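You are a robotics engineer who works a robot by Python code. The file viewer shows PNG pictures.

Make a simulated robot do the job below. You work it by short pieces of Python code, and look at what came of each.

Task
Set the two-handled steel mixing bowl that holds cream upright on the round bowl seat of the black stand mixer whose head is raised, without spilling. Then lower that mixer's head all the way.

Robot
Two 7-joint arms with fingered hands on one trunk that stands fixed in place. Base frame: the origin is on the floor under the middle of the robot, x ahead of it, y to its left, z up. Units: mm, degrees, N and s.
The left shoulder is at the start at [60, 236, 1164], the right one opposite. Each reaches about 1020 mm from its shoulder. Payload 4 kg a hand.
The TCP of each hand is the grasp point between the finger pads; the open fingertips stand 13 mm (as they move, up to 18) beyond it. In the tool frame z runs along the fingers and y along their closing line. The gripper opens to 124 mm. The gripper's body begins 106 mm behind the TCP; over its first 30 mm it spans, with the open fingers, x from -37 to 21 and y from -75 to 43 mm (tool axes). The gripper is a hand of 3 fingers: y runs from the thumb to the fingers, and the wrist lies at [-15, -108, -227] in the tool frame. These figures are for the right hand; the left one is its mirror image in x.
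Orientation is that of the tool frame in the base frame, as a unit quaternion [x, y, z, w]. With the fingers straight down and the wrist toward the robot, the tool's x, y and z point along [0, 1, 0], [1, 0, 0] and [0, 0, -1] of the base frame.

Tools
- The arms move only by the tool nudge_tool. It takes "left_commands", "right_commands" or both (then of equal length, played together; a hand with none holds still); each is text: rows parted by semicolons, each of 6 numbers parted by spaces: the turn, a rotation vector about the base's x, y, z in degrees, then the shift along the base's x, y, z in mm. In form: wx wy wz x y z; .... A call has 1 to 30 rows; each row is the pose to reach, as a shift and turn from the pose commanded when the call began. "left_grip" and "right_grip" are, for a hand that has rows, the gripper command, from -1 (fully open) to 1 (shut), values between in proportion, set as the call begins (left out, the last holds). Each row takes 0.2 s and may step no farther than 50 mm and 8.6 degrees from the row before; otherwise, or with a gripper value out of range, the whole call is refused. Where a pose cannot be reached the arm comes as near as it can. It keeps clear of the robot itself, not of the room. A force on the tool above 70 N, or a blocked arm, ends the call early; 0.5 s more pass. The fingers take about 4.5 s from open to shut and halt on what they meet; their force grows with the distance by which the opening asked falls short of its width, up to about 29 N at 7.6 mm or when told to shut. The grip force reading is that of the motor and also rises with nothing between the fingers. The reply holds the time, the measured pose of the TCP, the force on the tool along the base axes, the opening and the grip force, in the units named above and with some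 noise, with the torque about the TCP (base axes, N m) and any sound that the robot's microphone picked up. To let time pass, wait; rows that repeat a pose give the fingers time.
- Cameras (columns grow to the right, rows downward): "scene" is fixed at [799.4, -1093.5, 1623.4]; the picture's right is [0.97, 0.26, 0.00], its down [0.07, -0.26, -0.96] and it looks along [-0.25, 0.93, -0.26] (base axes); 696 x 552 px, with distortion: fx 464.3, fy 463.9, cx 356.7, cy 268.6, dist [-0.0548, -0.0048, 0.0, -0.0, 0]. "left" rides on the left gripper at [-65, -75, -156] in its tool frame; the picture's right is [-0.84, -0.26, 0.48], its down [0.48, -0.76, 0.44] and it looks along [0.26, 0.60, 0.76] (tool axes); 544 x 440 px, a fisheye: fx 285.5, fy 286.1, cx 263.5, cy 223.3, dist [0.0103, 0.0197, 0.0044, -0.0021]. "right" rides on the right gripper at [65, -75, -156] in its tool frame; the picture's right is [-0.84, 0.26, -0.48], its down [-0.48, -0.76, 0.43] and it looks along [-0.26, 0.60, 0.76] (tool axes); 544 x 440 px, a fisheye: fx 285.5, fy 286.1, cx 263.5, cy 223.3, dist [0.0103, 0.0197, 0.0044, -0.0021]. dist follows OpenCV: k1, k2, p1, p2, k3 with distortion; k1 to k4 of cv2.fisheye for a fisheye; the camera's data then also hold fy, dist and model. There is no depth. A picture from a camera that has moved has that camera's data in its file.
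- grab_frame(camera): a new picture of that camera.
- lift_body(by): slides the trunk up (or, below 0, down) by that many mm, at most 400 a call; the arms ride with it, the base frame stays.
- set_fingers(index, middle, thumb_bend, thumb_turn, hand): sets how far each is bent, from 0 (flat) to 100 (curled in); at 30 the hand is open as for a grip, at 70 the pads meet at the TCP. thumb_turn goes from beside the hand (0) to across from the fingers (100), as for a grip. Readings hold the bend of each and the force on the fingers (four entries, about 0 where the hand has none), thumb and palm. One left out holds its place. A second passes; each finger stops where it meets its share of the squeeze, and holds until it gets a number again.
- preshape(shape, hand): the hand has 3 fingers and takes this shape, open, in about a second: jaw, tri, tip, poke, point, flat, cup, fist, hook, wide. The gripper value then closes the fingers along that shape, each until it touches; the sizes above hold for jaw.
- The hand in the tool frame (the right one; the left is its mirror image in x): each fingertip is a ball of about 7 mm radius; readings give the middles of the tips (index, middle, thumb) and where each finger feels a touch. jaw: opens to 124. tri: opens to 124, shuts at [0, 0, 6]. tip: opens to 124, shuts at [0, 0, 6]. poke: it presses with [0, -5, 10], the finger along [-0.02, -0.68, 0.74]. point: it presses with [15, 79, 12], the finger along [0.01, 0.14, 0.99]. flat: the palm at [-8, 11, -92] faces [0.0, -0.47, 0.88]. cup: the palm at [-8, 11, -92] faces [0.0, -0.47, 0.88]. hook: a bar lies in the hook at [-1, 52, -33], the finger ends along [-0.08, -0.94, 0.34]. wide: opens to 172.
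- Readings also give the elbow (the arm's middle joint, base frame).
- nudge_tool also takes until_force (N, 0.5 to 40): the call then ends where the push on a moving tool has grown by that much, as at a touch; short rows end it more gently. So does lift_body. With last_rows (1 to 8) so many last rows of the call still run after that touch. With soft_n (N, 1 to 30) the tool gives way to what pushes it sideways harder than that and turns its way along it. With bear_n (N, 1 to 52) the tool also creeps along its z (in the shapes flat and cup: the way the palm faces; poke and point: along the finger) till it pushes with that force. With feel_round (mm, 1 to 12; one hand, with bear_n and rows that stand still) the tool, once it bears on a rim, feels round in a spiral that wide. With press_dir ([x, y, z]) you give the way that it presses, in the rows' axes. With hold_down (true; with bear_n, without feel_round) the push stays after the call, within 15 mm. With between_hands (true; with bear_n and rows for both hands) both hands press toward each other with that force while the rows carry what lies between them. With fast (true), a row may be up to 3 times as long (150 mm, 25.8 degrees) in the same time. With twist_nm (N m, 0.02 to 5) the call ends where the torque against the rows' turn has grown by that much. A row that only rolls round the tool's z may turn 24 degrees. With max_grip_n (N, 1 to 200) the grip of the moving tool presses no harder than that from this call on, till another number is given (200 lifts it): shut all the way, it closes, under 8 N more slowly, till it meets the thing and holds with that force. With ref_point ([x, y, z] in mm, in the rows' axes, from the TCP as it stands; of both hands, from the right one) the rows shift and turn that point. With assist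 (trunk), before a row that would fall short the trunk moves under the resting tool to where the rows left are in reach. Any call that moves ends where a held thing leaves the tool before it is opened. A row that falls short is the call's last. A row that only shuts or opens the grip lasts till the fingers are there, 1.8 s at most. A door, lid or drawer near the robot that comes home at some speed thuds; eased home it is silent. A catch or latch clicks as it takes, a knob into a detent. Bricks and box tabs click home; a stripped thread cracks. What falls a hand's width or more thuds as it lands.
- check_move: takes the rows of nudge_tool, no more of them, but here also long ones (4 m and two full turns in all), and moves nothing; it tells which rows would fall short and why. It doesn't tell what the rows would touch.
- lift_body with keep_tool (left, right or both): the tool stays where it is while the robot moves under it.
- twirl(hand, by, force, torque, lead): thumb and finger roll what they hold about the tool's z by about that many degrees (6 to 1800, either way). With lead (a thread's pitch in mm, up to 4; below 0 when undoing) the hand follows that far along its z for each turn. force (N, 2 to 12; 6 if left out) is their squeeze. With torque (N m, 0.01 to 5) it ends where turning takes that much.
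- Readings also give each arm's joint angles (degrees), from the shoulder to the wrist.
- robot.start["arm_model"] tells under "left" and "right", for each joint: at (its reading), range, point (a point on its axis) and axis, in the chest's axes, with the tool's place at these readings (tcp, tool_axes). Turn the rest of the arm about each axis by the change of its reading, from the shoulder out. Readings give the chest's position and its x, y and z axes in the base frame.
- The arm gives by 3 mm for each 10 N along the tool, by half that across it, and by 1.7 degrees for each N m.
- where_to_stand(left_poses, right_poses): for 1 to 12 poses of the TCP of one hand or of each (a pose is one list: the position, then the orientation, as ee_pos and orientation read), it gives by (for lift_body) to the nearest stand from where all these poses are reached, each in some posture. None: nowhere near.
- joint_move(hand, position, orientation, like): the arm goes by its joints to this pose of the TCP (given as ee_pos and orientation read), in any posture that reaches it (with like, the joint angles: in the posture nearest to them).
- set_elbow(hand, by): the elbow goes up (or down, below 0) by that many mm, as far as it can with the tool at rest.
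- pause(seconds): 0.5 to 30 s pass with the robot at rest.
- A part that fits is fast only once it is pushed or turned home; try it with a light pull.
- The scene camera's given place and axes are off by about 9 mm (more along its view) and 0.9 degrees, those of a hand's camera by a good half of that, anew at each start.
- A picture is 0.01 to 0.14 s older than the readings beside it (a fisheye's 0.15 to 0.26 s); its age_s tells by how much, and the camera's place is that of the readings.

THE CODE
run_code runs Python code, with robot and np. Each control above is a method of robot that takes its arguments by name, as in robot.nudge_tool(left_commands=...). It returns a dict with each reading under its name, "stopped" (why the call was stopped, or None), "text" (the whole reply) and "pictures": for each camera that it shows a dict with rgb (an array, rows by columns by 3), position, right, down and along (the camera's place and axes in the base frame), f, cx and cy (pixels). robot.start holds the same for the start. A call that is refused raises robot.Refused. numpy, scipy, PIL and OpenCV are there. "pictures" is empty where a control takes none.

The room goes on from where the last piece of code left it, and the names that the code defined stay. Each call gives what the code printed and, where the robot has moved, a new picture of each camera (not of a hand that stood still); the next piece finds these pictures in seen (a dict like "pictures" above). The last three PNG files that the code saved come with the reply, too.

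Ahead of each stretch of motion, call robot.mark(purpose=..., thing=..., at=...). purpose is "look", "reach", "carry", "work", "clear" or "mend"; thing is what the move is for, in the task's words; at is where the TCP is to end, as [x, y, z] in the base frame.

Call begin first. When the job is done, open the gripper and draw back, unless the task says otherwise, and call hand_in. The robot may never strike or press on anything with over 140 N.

Request:
begin()

```text
The code runs in /workdir/runs/start0.
time_s: 0.0
left_ee_pos: [418.3, 138.9, 1653.3]
left_orientation: [0.707, 0.707, -0.001, -0.001]
left_contact_force: [0.5, 1.0, 0.1]
left_torque: [0.01, -0.02, 0.0]
left_width: 123.9
left_grip_force: 0.0
left_shape: jaw
left_bend: [30.0, 30.0, 30.0, 98.0]
left_finger forces: [0.1, 0.0, 0.0, 0.1, 0.0, 0.1]
left_fingertips: [[-7.9, 69.0, 5.0], [9.3, 68.6, 5.6], [-0.1, -69.4, 1.6]]
left_joint angles: [-55.7, 18.0, -7.6, 29.7, -40.5, 112.3, 19.3]
left_elbow: [150.5, 238.0, 1549.8]
right_ee_pos: [394.7, -198.2, 1654.5]
right_orientation: [0.706, 0.708, 0.0, 0.0]
right_contact_force: [-0.3, -0.9, -0.6]
right_torque: [0.02, -0.02, 0.02]
right_width: 123.8
right_grip_force: 0.1
right_shape: jaw
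right_bend: [30.0, 30.0, 30.0, 98.0]
right_finger forces: [0.0, 0.0, 0.0, 0.1, 0.1, 0.0]
right_fingertips: [[7.6, 69.1, 5.3], [-9.2, 69.2, 5.3], [0.1, -69.3, 2.1]]
right_joint angles: [87.7, -25.2, 77.9, 38.7, 10.4, 105.9, -2.3]
right_elbow: [92.1, -206.9, 1561.3]
trunk travel left (down, up): [-527.0, 63.0]
chest position: [1.8, -0.9, 1163.4]
chest axes: [[1.0, 0.0004, -0.0009], [-0.0004, 1.0, 0.0], [0.0009, 0.0, 1.0]]
at 0 s; pictures: scene, right, left
```

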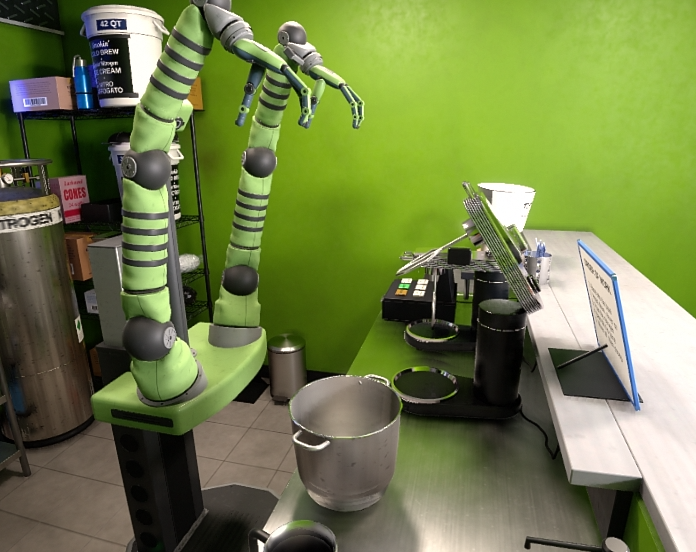

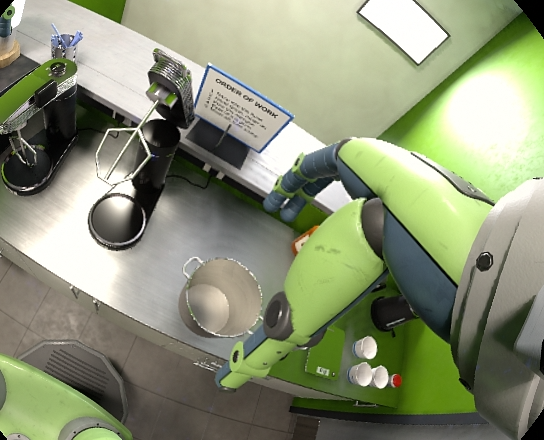

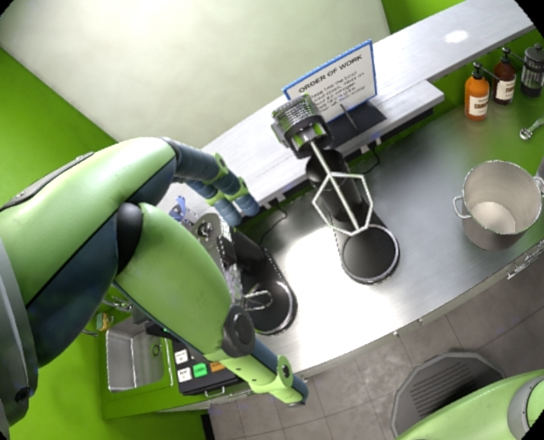

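```python
from PIL import Image
import cv2, json
P=robot.start['pictures']
print(robot.start.keys())
for k,v in P.items():
    print(k,{a:b for a,b in v.items() if a!='rgb'})
    im=Image.fromarray(v['rgb']); im=im.resize((im.width*2,im.height*2),Image.LANCZOS); im.save(f'{k}0.png')
print(robot.start['arm_model'])
```

```text
dict_keys(['stopped', 'text', 'time_s', 'left_ee_pos', 'left_orientation', 'left_contact_force', 'left_torque', 'left_width', 'left_grip_force', 'left_shape', 'left_bend', 'left_finger forces', 'left_fingertips', 'left_joint angles', 'left_elbow', 'right_ee_pos', 'right_orientation', 'right_contact_force', 'right_torque', 'right_width', 'right_grip_force', 'right_shape', 'right_bend', 'right_finger forces', 'right_fingertips', 'right_joint angles', 'right_elbow', 'trunk travel left (down, up)', 'chest position', 'chest axes', 'pictures', 'arm_model'])
scene {'position': array([  799.4, -1093.5,  1623.4]), 'right': array([0.9669, 0.2551, 0.    ]), 'down': array([ 0.0675, -0.2559, -0.9643]), 'along': array([-0.246 ,  0.9324, -0.2647]), 'f': 464.3, 'cx': 356.7, 'cy': 268.6, 'fy': 463.9, 'dist': array([-0.0548, -0.0048,  0.    , -0.    ,  0.    ]), 'model': 'radial', 'age_s': 0.048}
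right {'position': array([ 318.8, -134.1, 1808.6]), 'right': array([ 0.2571, -0.837 ,  0.483 ]), 'down': array([-0.7597, -0.484 , -0.4344]), 'along': array([ 0.5973, -0.2553, -0.7602]), 'f': 285.5, 'cx': 263.5, 'cy': 223.3, 'fy': 286.1, 'dist': array([ 0.0103,  0.0197,  0.0044, -0.0021]), 'model': 'fisheye', 'age_s': 0.196}
left {'position': array([ 344. ,   73.6, 1809.7]), 'right': array([-0.2572, -0.8385, -0.4804]), 'down': array([-0.7623,  0.4816, -0.4325]), 'along': array([ 0.594,  0.255, -0.763]), 'f': 285.5, 'cx': 263.5, 'cy': 223.3, 'fy': 286.1, 'dist': array([ 0.0103,  0.0197,  0.0044, -0.0021]), 'model': 'fisheye', 'age_s': 0.184}
{'left': {'at': [-55.7, 17.99, -7.63, 29.74, -40.46, 112.33, 19.28], 'range': [[-129.0, 129.0], [-84.0, 118.0], [-147.0, 147.0], [2.0, 147.0], [-164.0, 164.0], [-115.0, 115.0], [-172.0, 172.0]], 'point': [[59.1, 176.6, -161.3], [58.9, 235.6, 0.3], [79.6, 245.9, 117.4], [153.0, 239.8, 388.6], [190.1, 231.4, 507.8], [308.4, 154.4, 717.3], [350.6, 154.3, 661.4]], 'axis': [[-0.0009, 0.3429, 0.9394], [0.8263, 0.5294, -0.1925], [-0.1732, -0.0864, -0.9811], [0.7478, 0.6367, -0.1881], [-0.4683, 0.3051, -0.8292], [0.2636, 0.944, 0.1984], [-0.6022, 0.0003, 0.7984]], 'slides': [False, False, False, False, False, False, False], 'tcp': [416.1, 139.2, 490.6], 'tool_axes': [[0.0, 1.0, -0.0004], [1.0, 0.0, 0.0004], [0.0004, -0.0004, -1.0]]}, 'right': {'at': [87.71, -25.16, 77.86, 38.69, 10.37, 105.92, -2.31], 'range': [[-129.0, 129.0], [-84.0, 118.0], [-147.0, 147.0], [2.0, 147.0], [-164.0, 164.0], [-115.0, 115.0], [-172.0, 172.0]], 'point': [[59.1, -176.6, -161.3], [58.9, -235.6, 0.3], [56.8, -225.0, 119.1], [90.5, -207.1, 397.6], [131.3, -204.2, 515.9], [283.2, -214.0, 717.4], [325.4, -213.9, 661.6]], 'axis': [[0.0009, 0.3429, -0.9394], [0.9992, 0.0376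, 0.0146], [-0.0179, 0.0888, 0.9959], [0.1749, 0.981, -0.0843], [0.6014, -0.0386, 0.798], [0.0317, 0.9992, 0.0245], [0.6027, 0.0004, -0.798]], 'slides': [False, False, False, False, False, False, False], 'tcp': [391.0, -198.8, 490.8], 'tool_axes': [[-0.0005, 1.0, 0.0001], [1.0, 0.0005, 0.0011], [0.0011, 0.0001, -1.0]]}}
at 0 s; pictures: scene0.png, right0.png, left0.png
```

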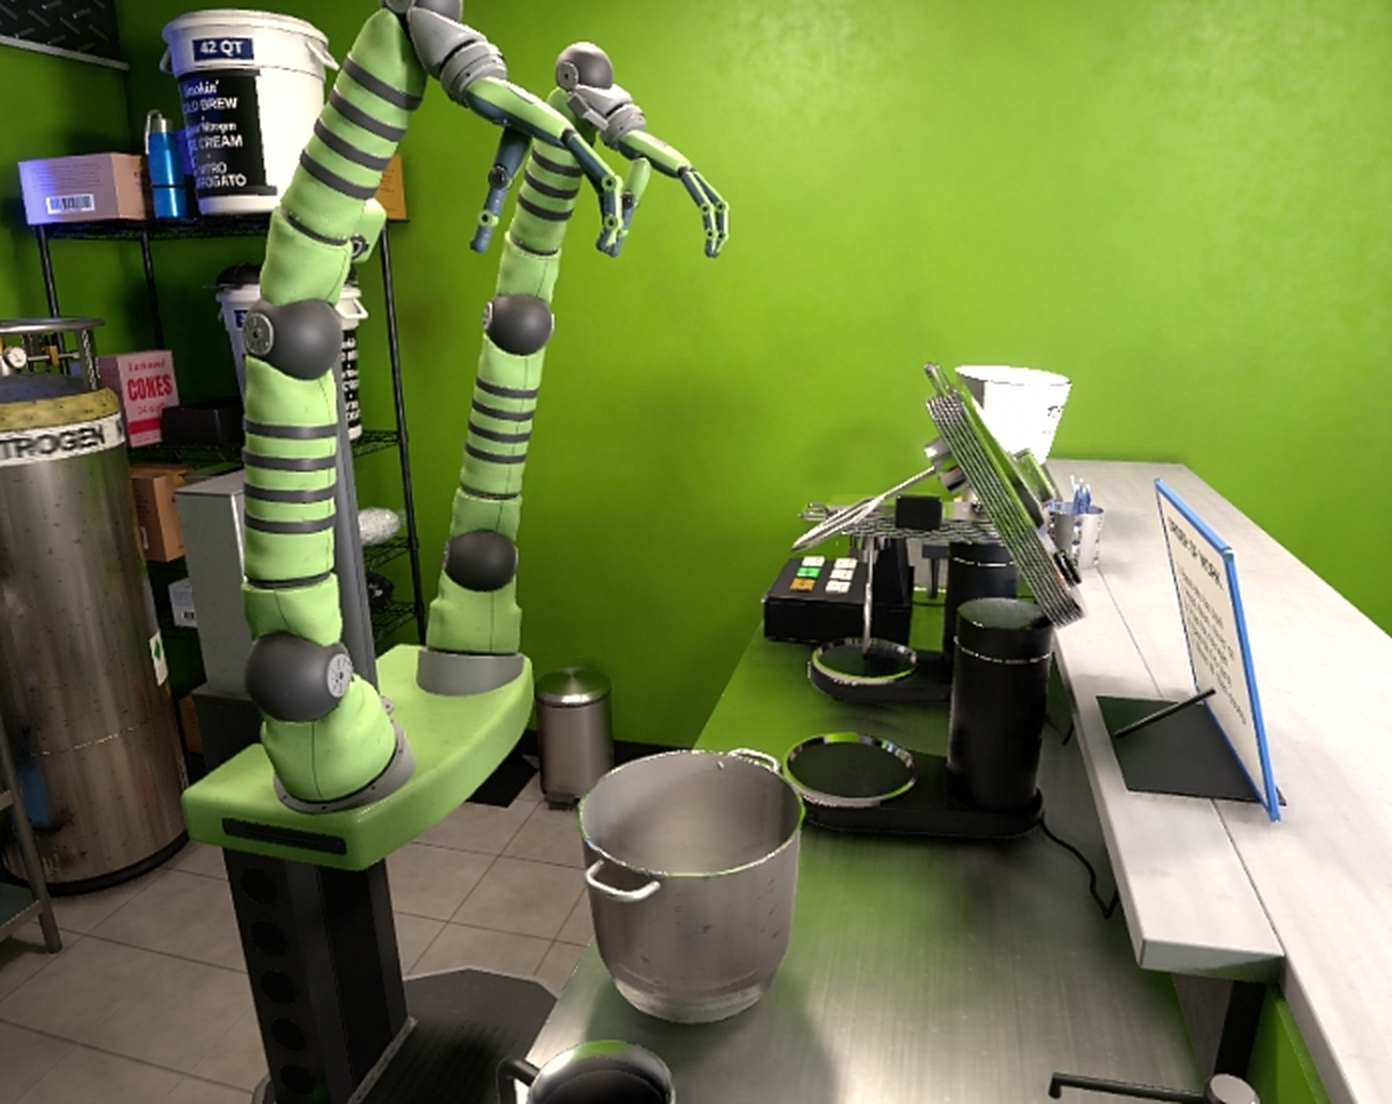

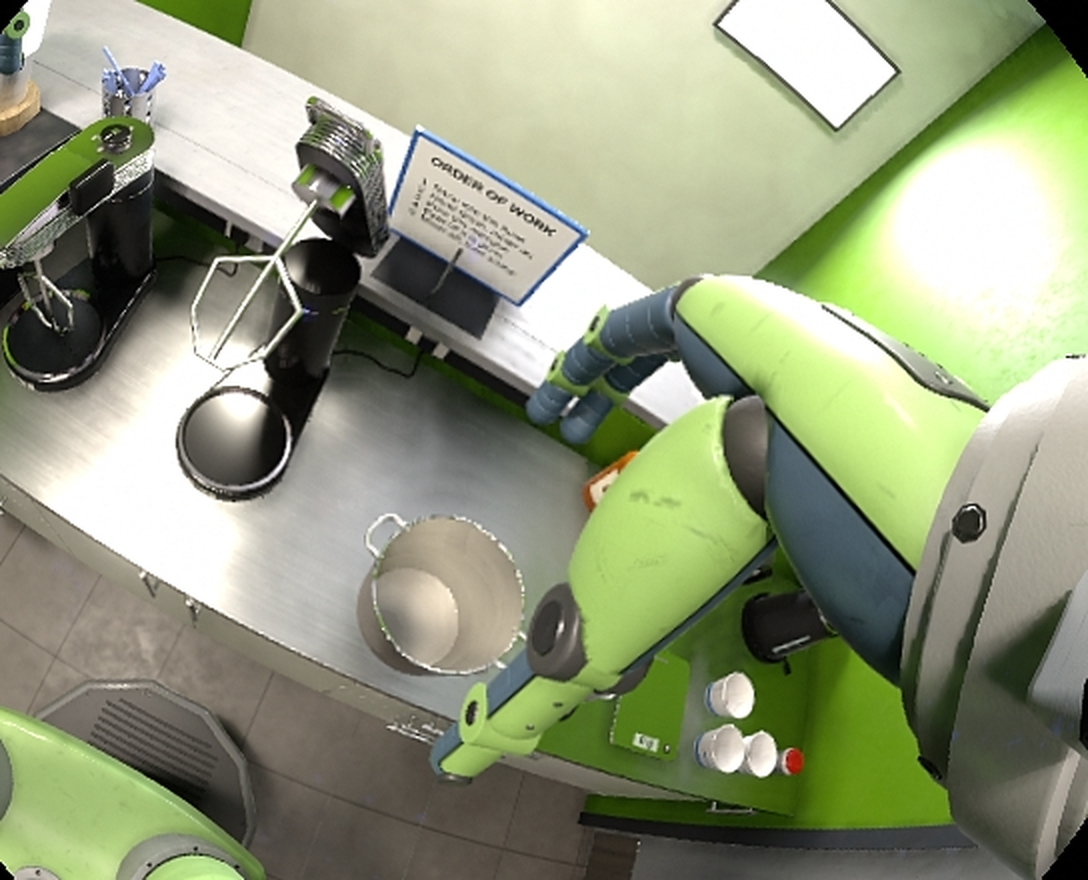

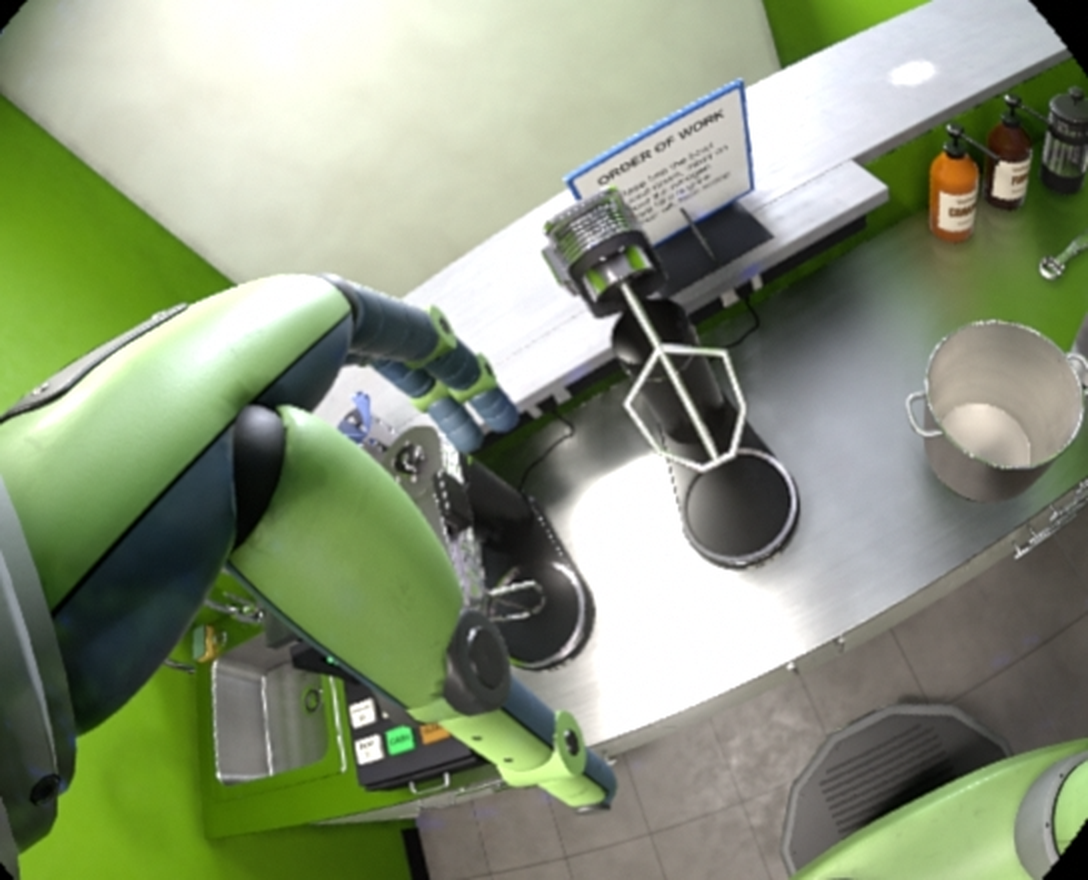

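```python
from scipy.spatial.transform import Rotation as Rot
from scipy.optimize import least_squares
def K(c): return np.array([[c['f'],0,c['cx']],[0,c['fy'],c['cy']],[0,0,1.]])
def Rm(c): return np.array([c['right'],c['down'],c['along']],float)
def proj(c,X):
    X=np.atleast_2d(np.array(X,float)); Y=(X-c['position'])@Rm(c).T
    d=np.array(c['dist'],float)
    if c['model']=='fisheye':
        r=np.hypot(Y[:,0],Y[:,1]); th=np.arctan2(r,Y[:,2])
        td=th*(1+d[0]*th**2+d[1]*th**4+d[2]*th**6+d[3]*th**8)
        s=td/np.maximum(r,1e-9)
        return np.c_[c['f']*Y[:,0]*s+c['cx'],c['fy']*Y[:,1]*s+c['cy']]
    x=Y[:,0]/Y[:,2];y=Y[:,1]/Y[:,2];r2=x*x+y*y;s=1+d[0]*r2+d[1]*r2*r2
    return np.c_[c['f']*x*s+c['cx'],c['fy']*y*s+c['cy']]
def ray(c,uv):
    p=np.array([[uv]],float);d=np.array(c['dist'],float)
    if c['model']=='fisheye':
        x=(uv[0]-c['cx'])/c['f'];y=(uv[1]-c['cy'])/c['fy'];td=np.hypot(x,y);th=td
        for i in range(30): th=td/(1+d[0]*th**2+d[1]*th**4+d[2]*th**6+d[3]*th**8)
        v=np.array([x/td*np.sin(th),y/td*np.sin(th),np.cos(th)])
    else:
        q=cv2.undistortPoints(p,K(c),d)[0,0]; v=np.array([q[0],q[1],1.])
    v=Rm(c).T@v; return v/np.linalg.norm(v)
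def onz(c,uv,z):
    v=ray(c,uv);return c['position']+v*(z-c['position'][2])/v[2]
def tri(obs):
    A=np.zeros((3,3));b=np.zeros(3)
    for c,uv in obs:
        v=ray(c,uv);M=np.eye(3)-np.outer(v,v);A+=M;b+=M@c['position']
    X=np.linalg.solve(A,b)
    return X,[np.round(proj(c,X)[0]-uv,1) for c,uv in obs]
from PIL import ImageDraw
def crop(c,box,s,name,pts=None,grid=10,gam=1.0):
    x0,y0,x1,y1=box
    a=c['rgb']
    if gam!=1: a=(255*(a/255.)**gam).astype(np.uint8)
    im=Image.fromarray(a).crop(box).resize(((x1-x0)*s,(y1-y0)*s),Image.BICUBIC)
    d=ImageDraw.Draw(im)
    if grid:
        for x in range((x0//grid+1)*grid,x1,grid):
            X=(x-x0+.5)*s; d.line([(X,0),(X,6)],fill=(255,0,0)); 
            if x%(2*grid)==0: d.text((X-8,8),str(x),fill=(255,0,0))
        for y in range((y0//grid+1)*grid,y1,grid):
            Y=(y-y0+.5)*s; d.line([(0,Y),(6,Y)],fill=(255,0,0)); 
            if y%(2*grid)==0: d.text((8,Y-5),str(y),fill=(255,0,0))
    if pts is not None:
        for u,v in pts:
            X=(u-x0+.5)*s;Y=(v-y0+.5)*s; d.ellipse([X-1.5,Y-1.5,X+1.5,Y+1.5],fill=(255,0,255))
    im.save(name)
S0,R0,L0=P['scene'],P['right'],P['left']
crop(S0,(275,360,425,520),7,'a.png')
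crop(S0,(380,170,560,430),5,'b.png',gam=0.7)
crop(R0,(165,240,285,350),9,'c.png')
```

```text
at 0 s; pictures: a.png, b.png, c.png
```

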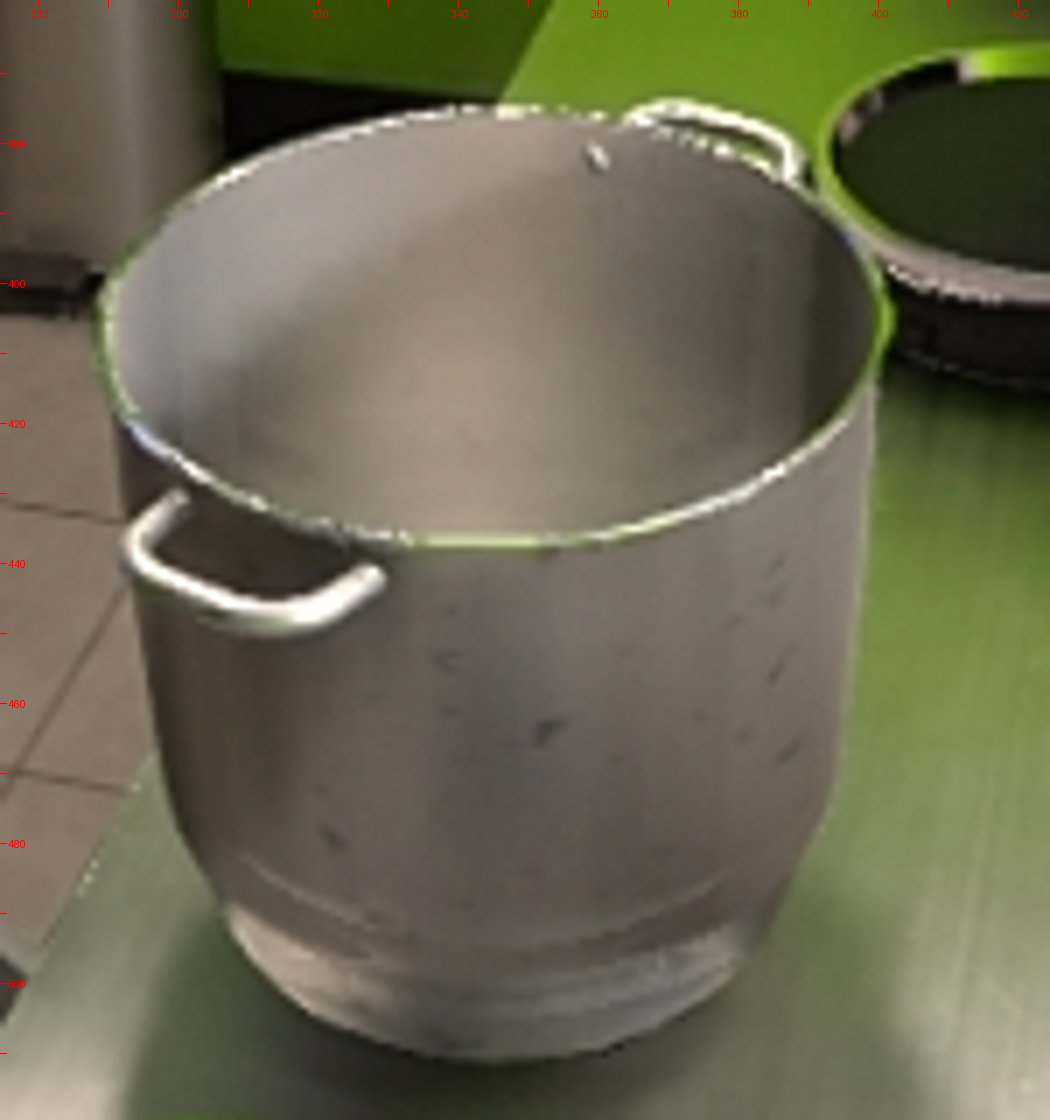

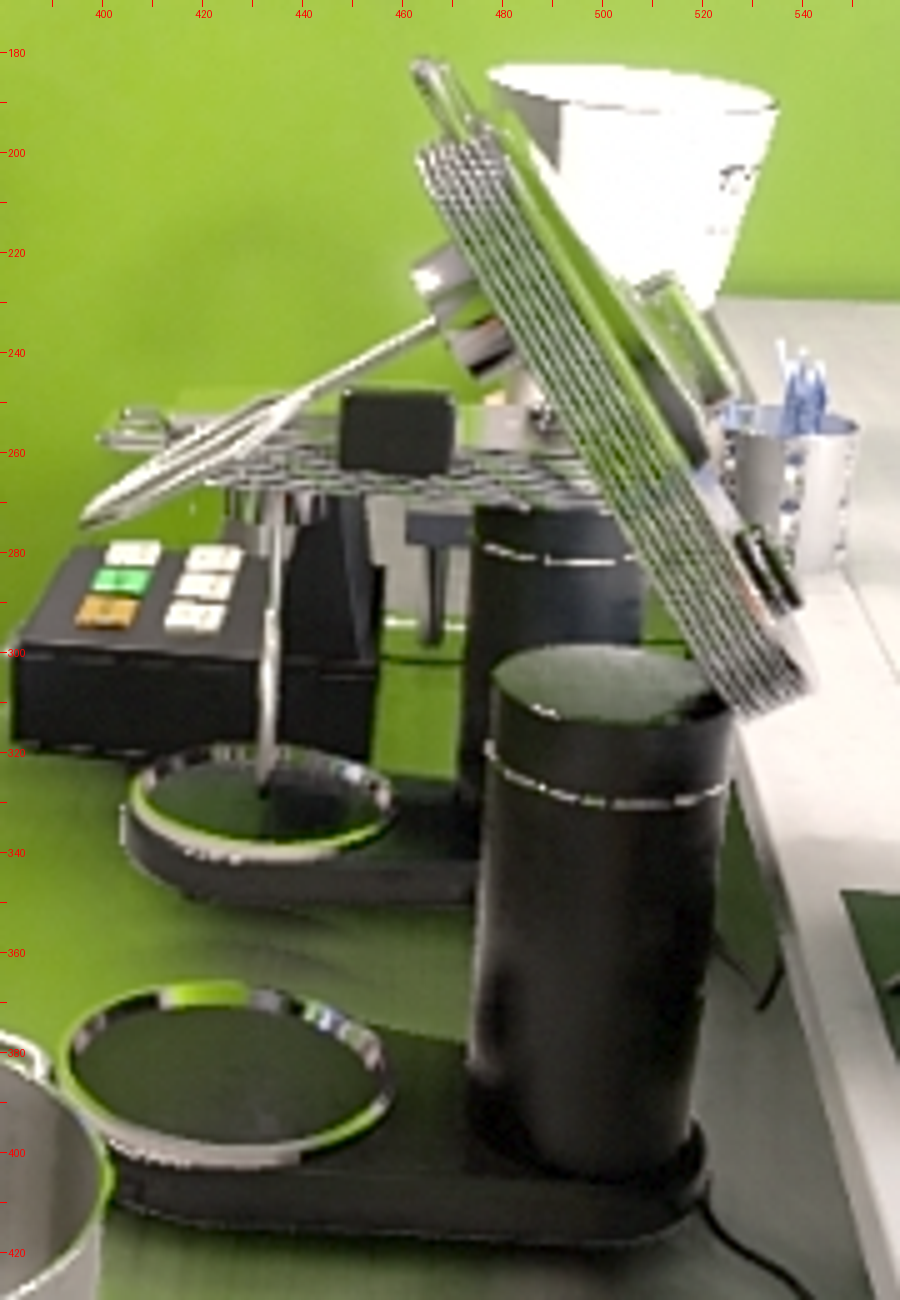

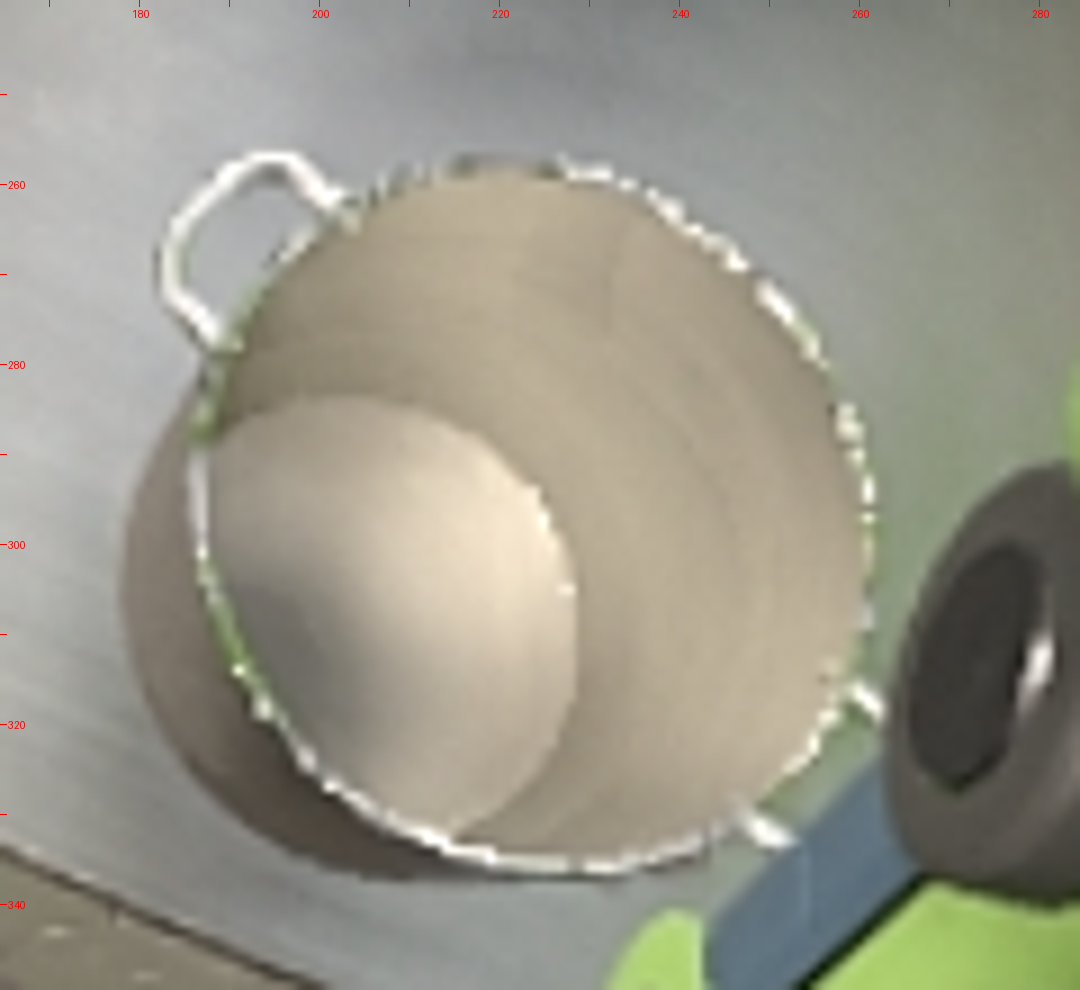

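```python
crop(L0,(440,140,544,260),9,'a.png')
crop(S0,(230,490,370,552),7,'b.png',gam=0.7)
crop(R0,(250,200,450,420),5,'c.png')
```

```text
at 0 s; pictures: a.png, b.png, c.png
```

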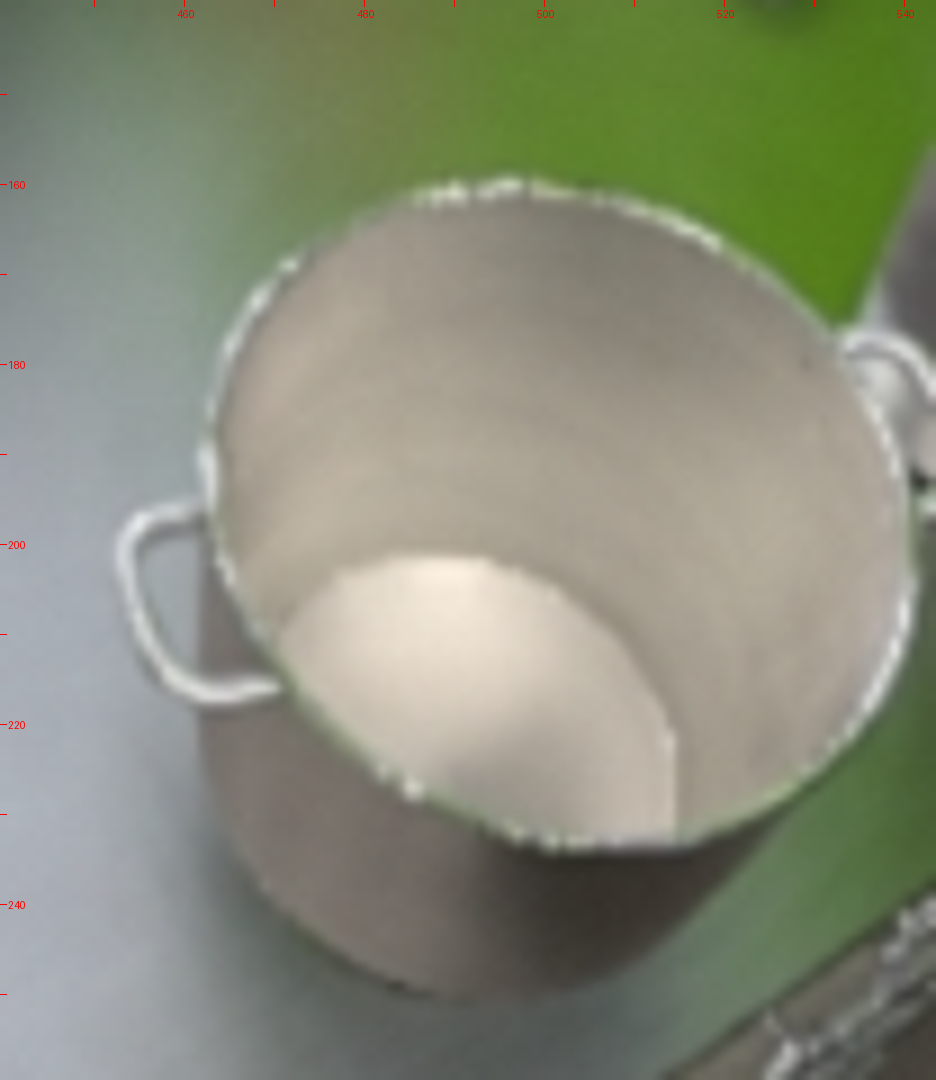

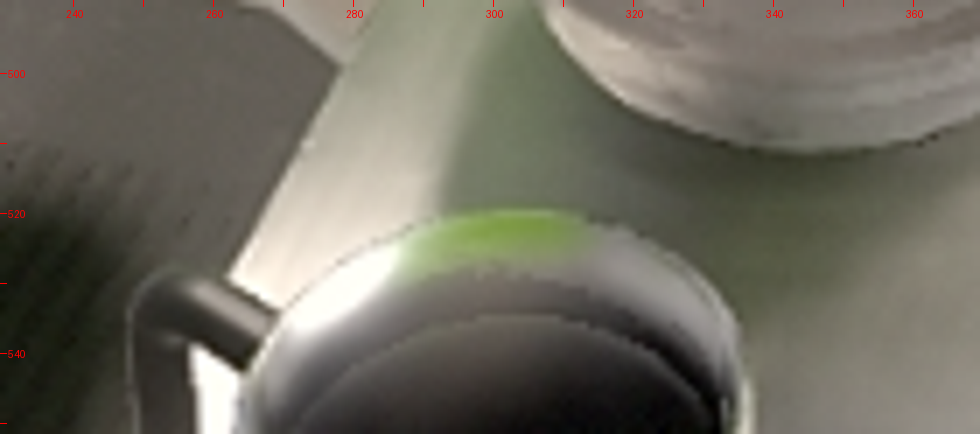

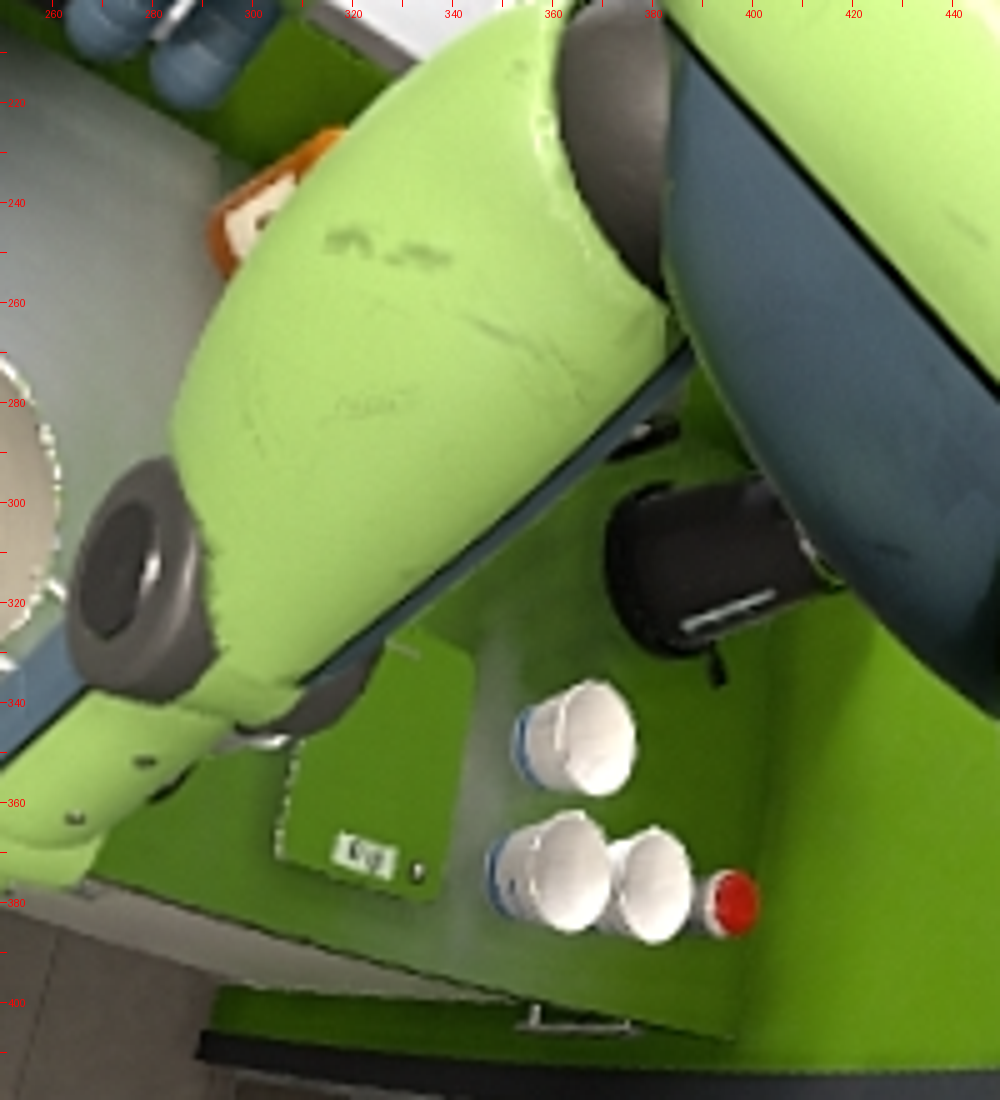

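```python
crop(R0,(75,170,175,260),10,'a.png',gam=0.7)
crop(L0,(325,205,415,295),10,'b.png',gam=0.7)
crop(S0,(385,355,535,425),8,'c.png',gam=0.6)
```

```text
at 0 s; pictures: a.png, b.png, c.png
```

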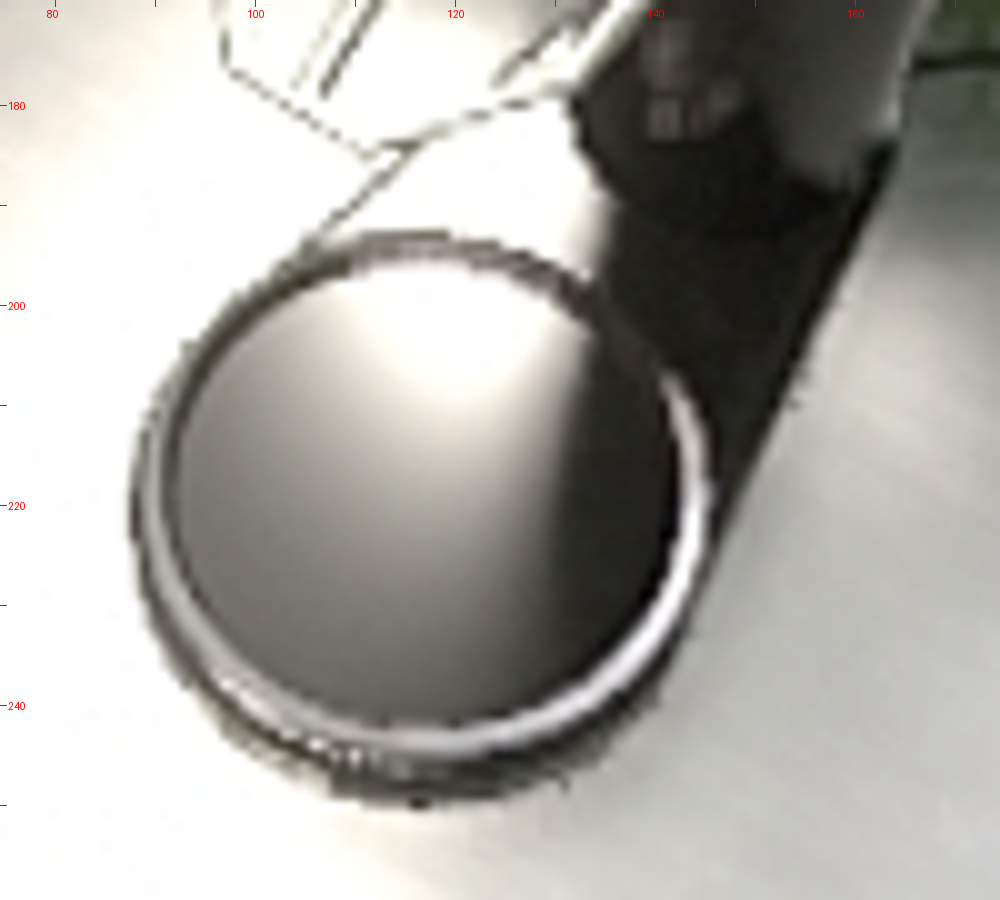

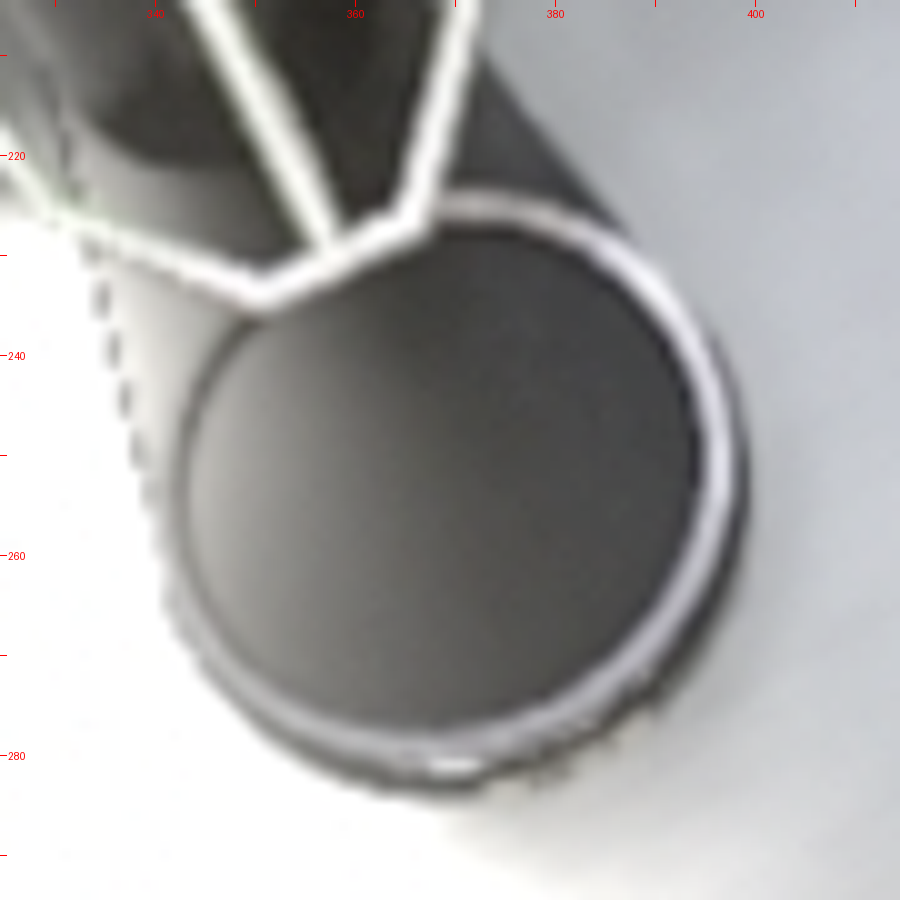

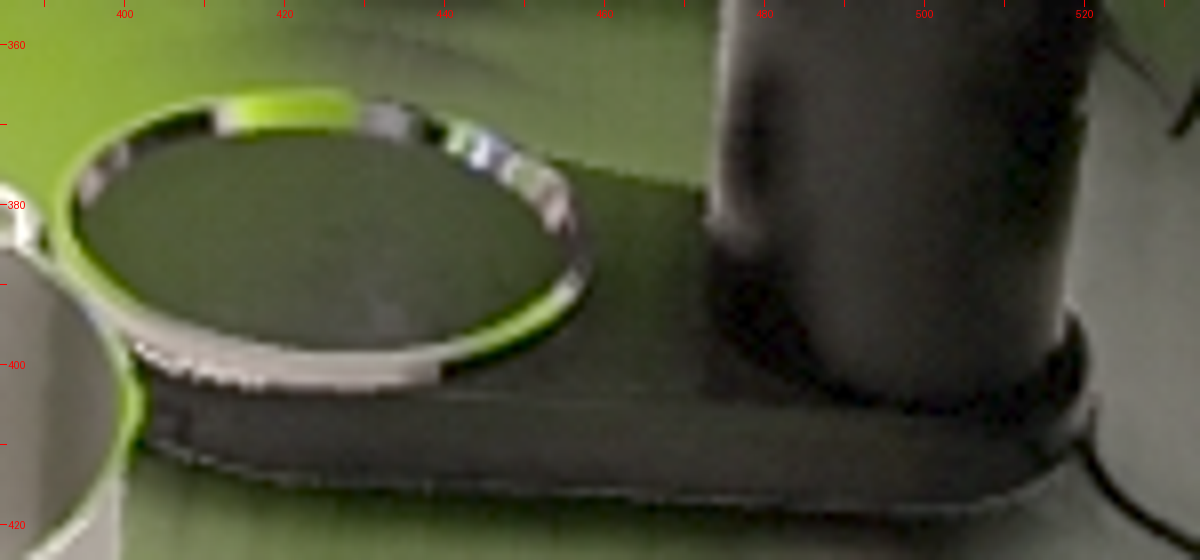

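```python
crop(R0,(85,40,215,195),7,'a.png',gam=0.8)
crop(L0,(260,80,390,245),7,'b.png',gam=0.8)
crop(S0,(390,175,550,320),7,'c.png',gam=0.9)
```

```text
at 0 s; pictures: a.png, b.png, c.png
```

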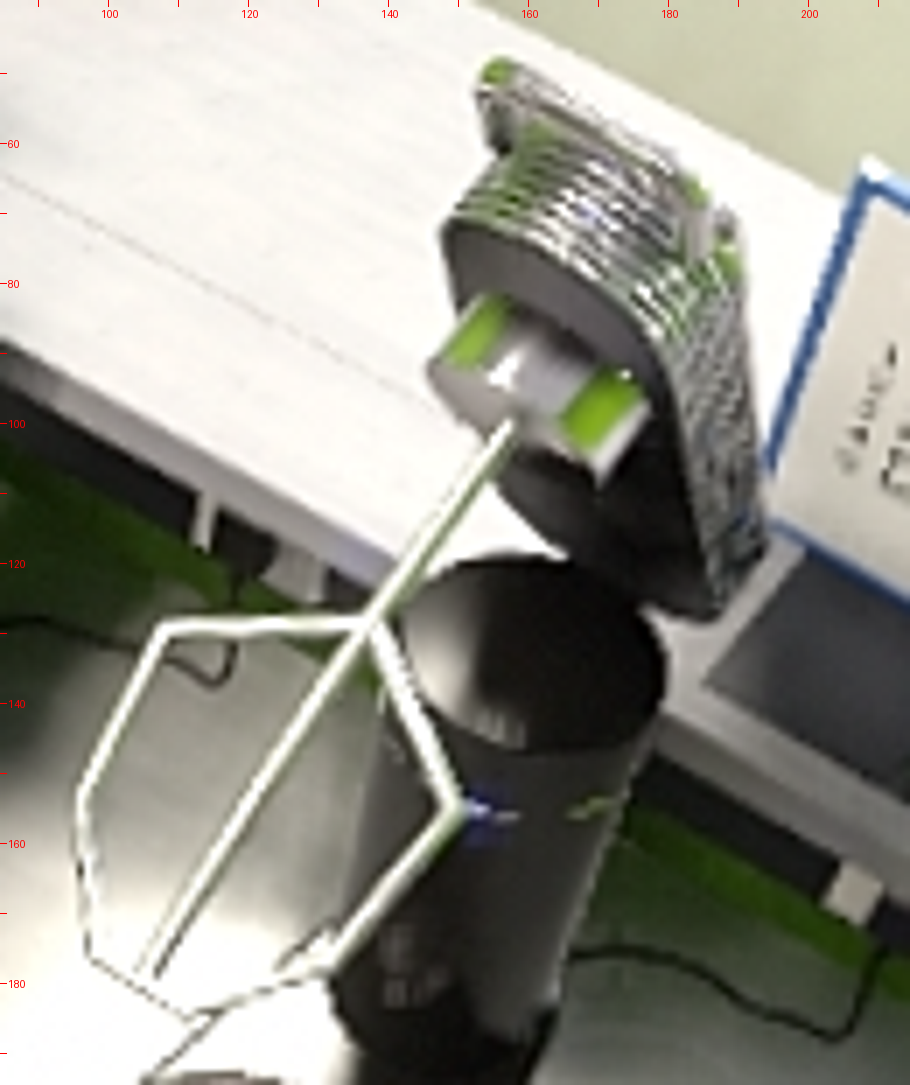

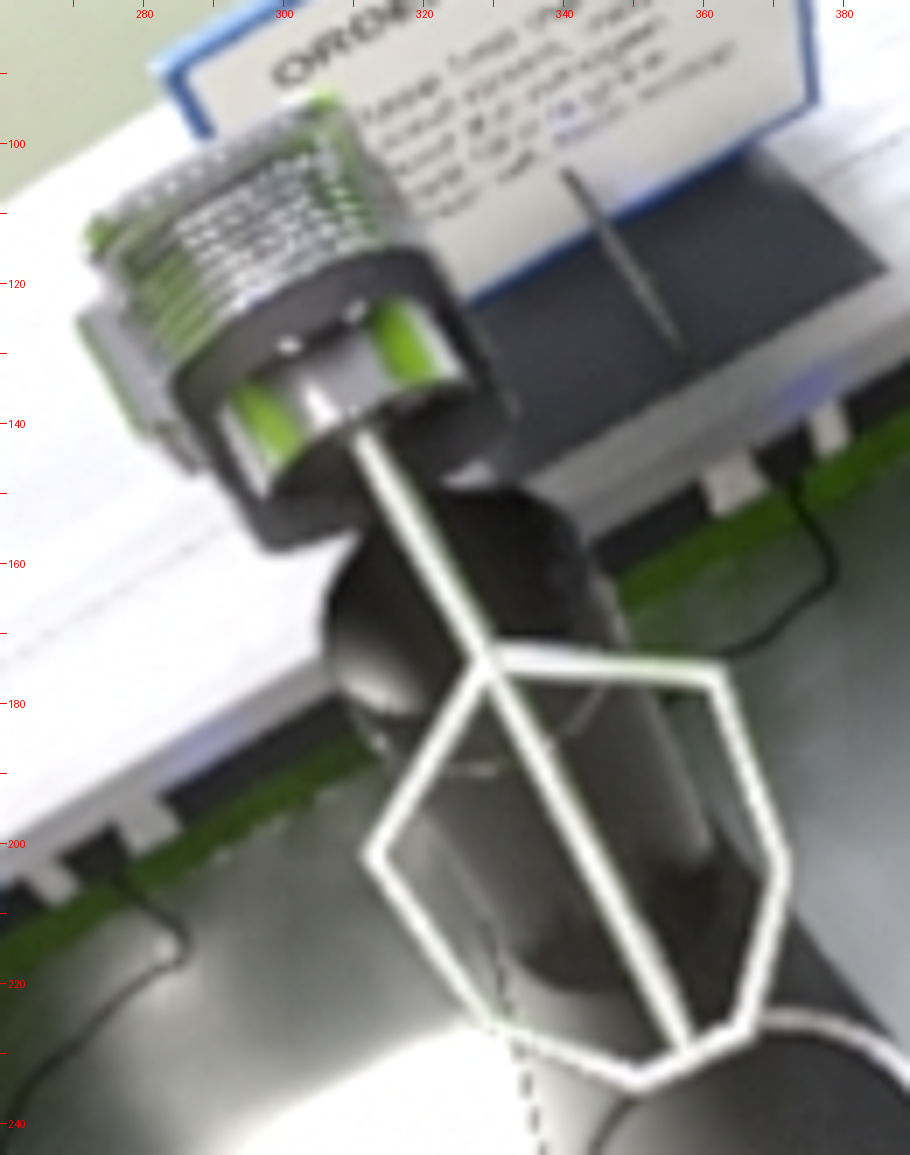

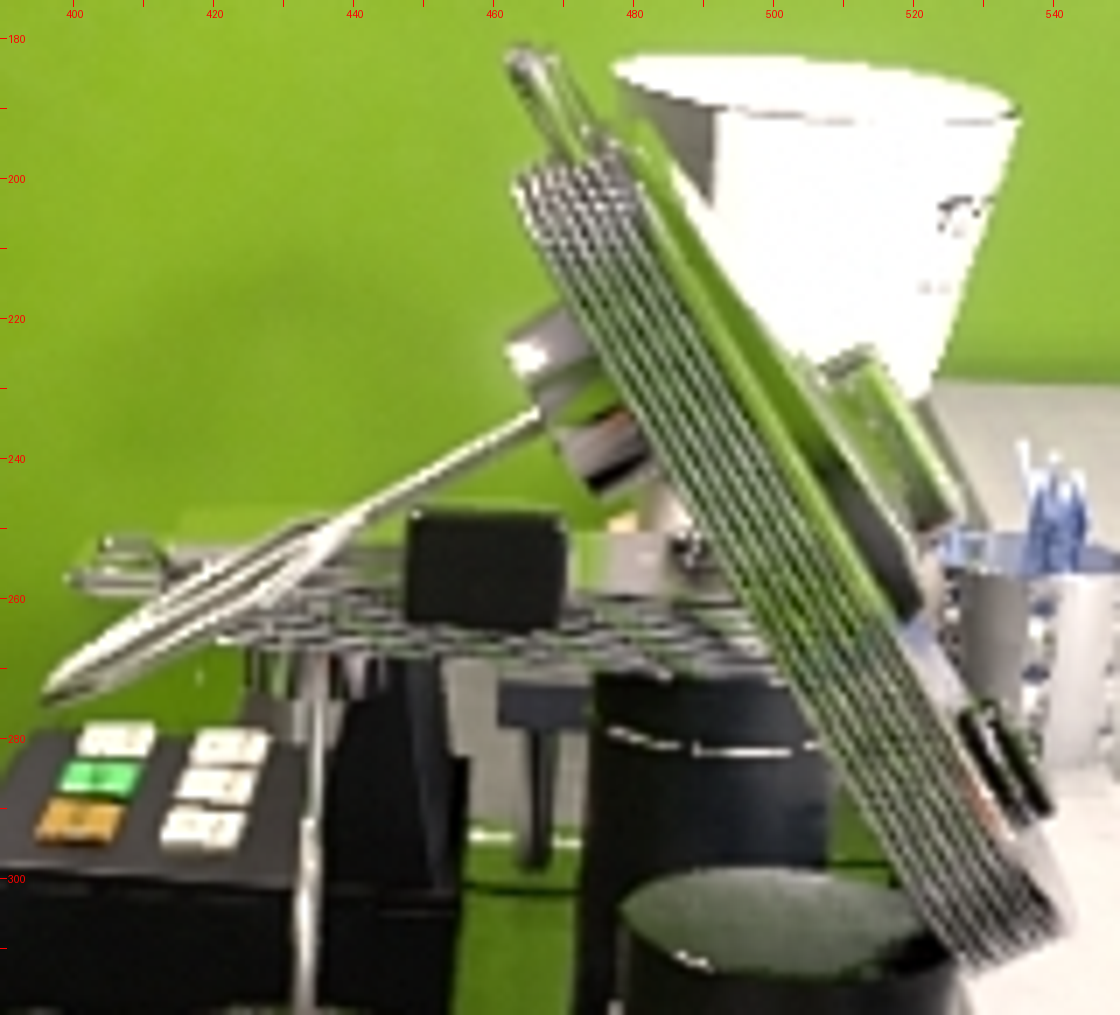

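```python
def tipsW(r,h):
    R=Rot.from_quat(r[h+'_orientation']); return np.array(r[h+'_ee_pos'])+R.apply(np.array(r[h+'_fingertips']))
st=robot.start
crop(S0,(225,75,375,135),8,'a.png',pts=proj(S0,np.vstack([tipsW(st,'left'),tipsW(st,'right')])))
crop(R0,(200,160,330,400),5,'b.png',pts=proj(R0,tipsW(st,'right')))
crop(L0,(190,170,320,410),5,'c.png',pts=proj(L0,tipsW(st,'left')))
print(proj(S0,np.vstack([tipsW(st,'left'),tipsW(st,'right')])),proj(R0,tipsW(st,'right')),proj(L0,tipsW(st,'left')),proj(R0,tipsW(st,'left')))
```

```text
[[360.73607883 132.13965135]
 [362.18715852 132.49945756]
 [311.99515038 131.08792214]
 [309.34898705 128.56088923]
 [306.40927466 128.33995795]
 [244.52020769 127.71017097]] [[273.00907417 205.7541132 ]
 [290.52626311 216.21600555]
 [227.30190392 393.49239951]] [[254.10021458 208.32016124]
 [236.75951216 219.73597086]
 [299.12489783 395.55102372]] [[  -6.05578154   26.48843159]
 [ -15.96667238   22.37006374]
 [-140.96695926  104.48800395]]
at 0 s; pictures: a.png, b.png, c.png
```

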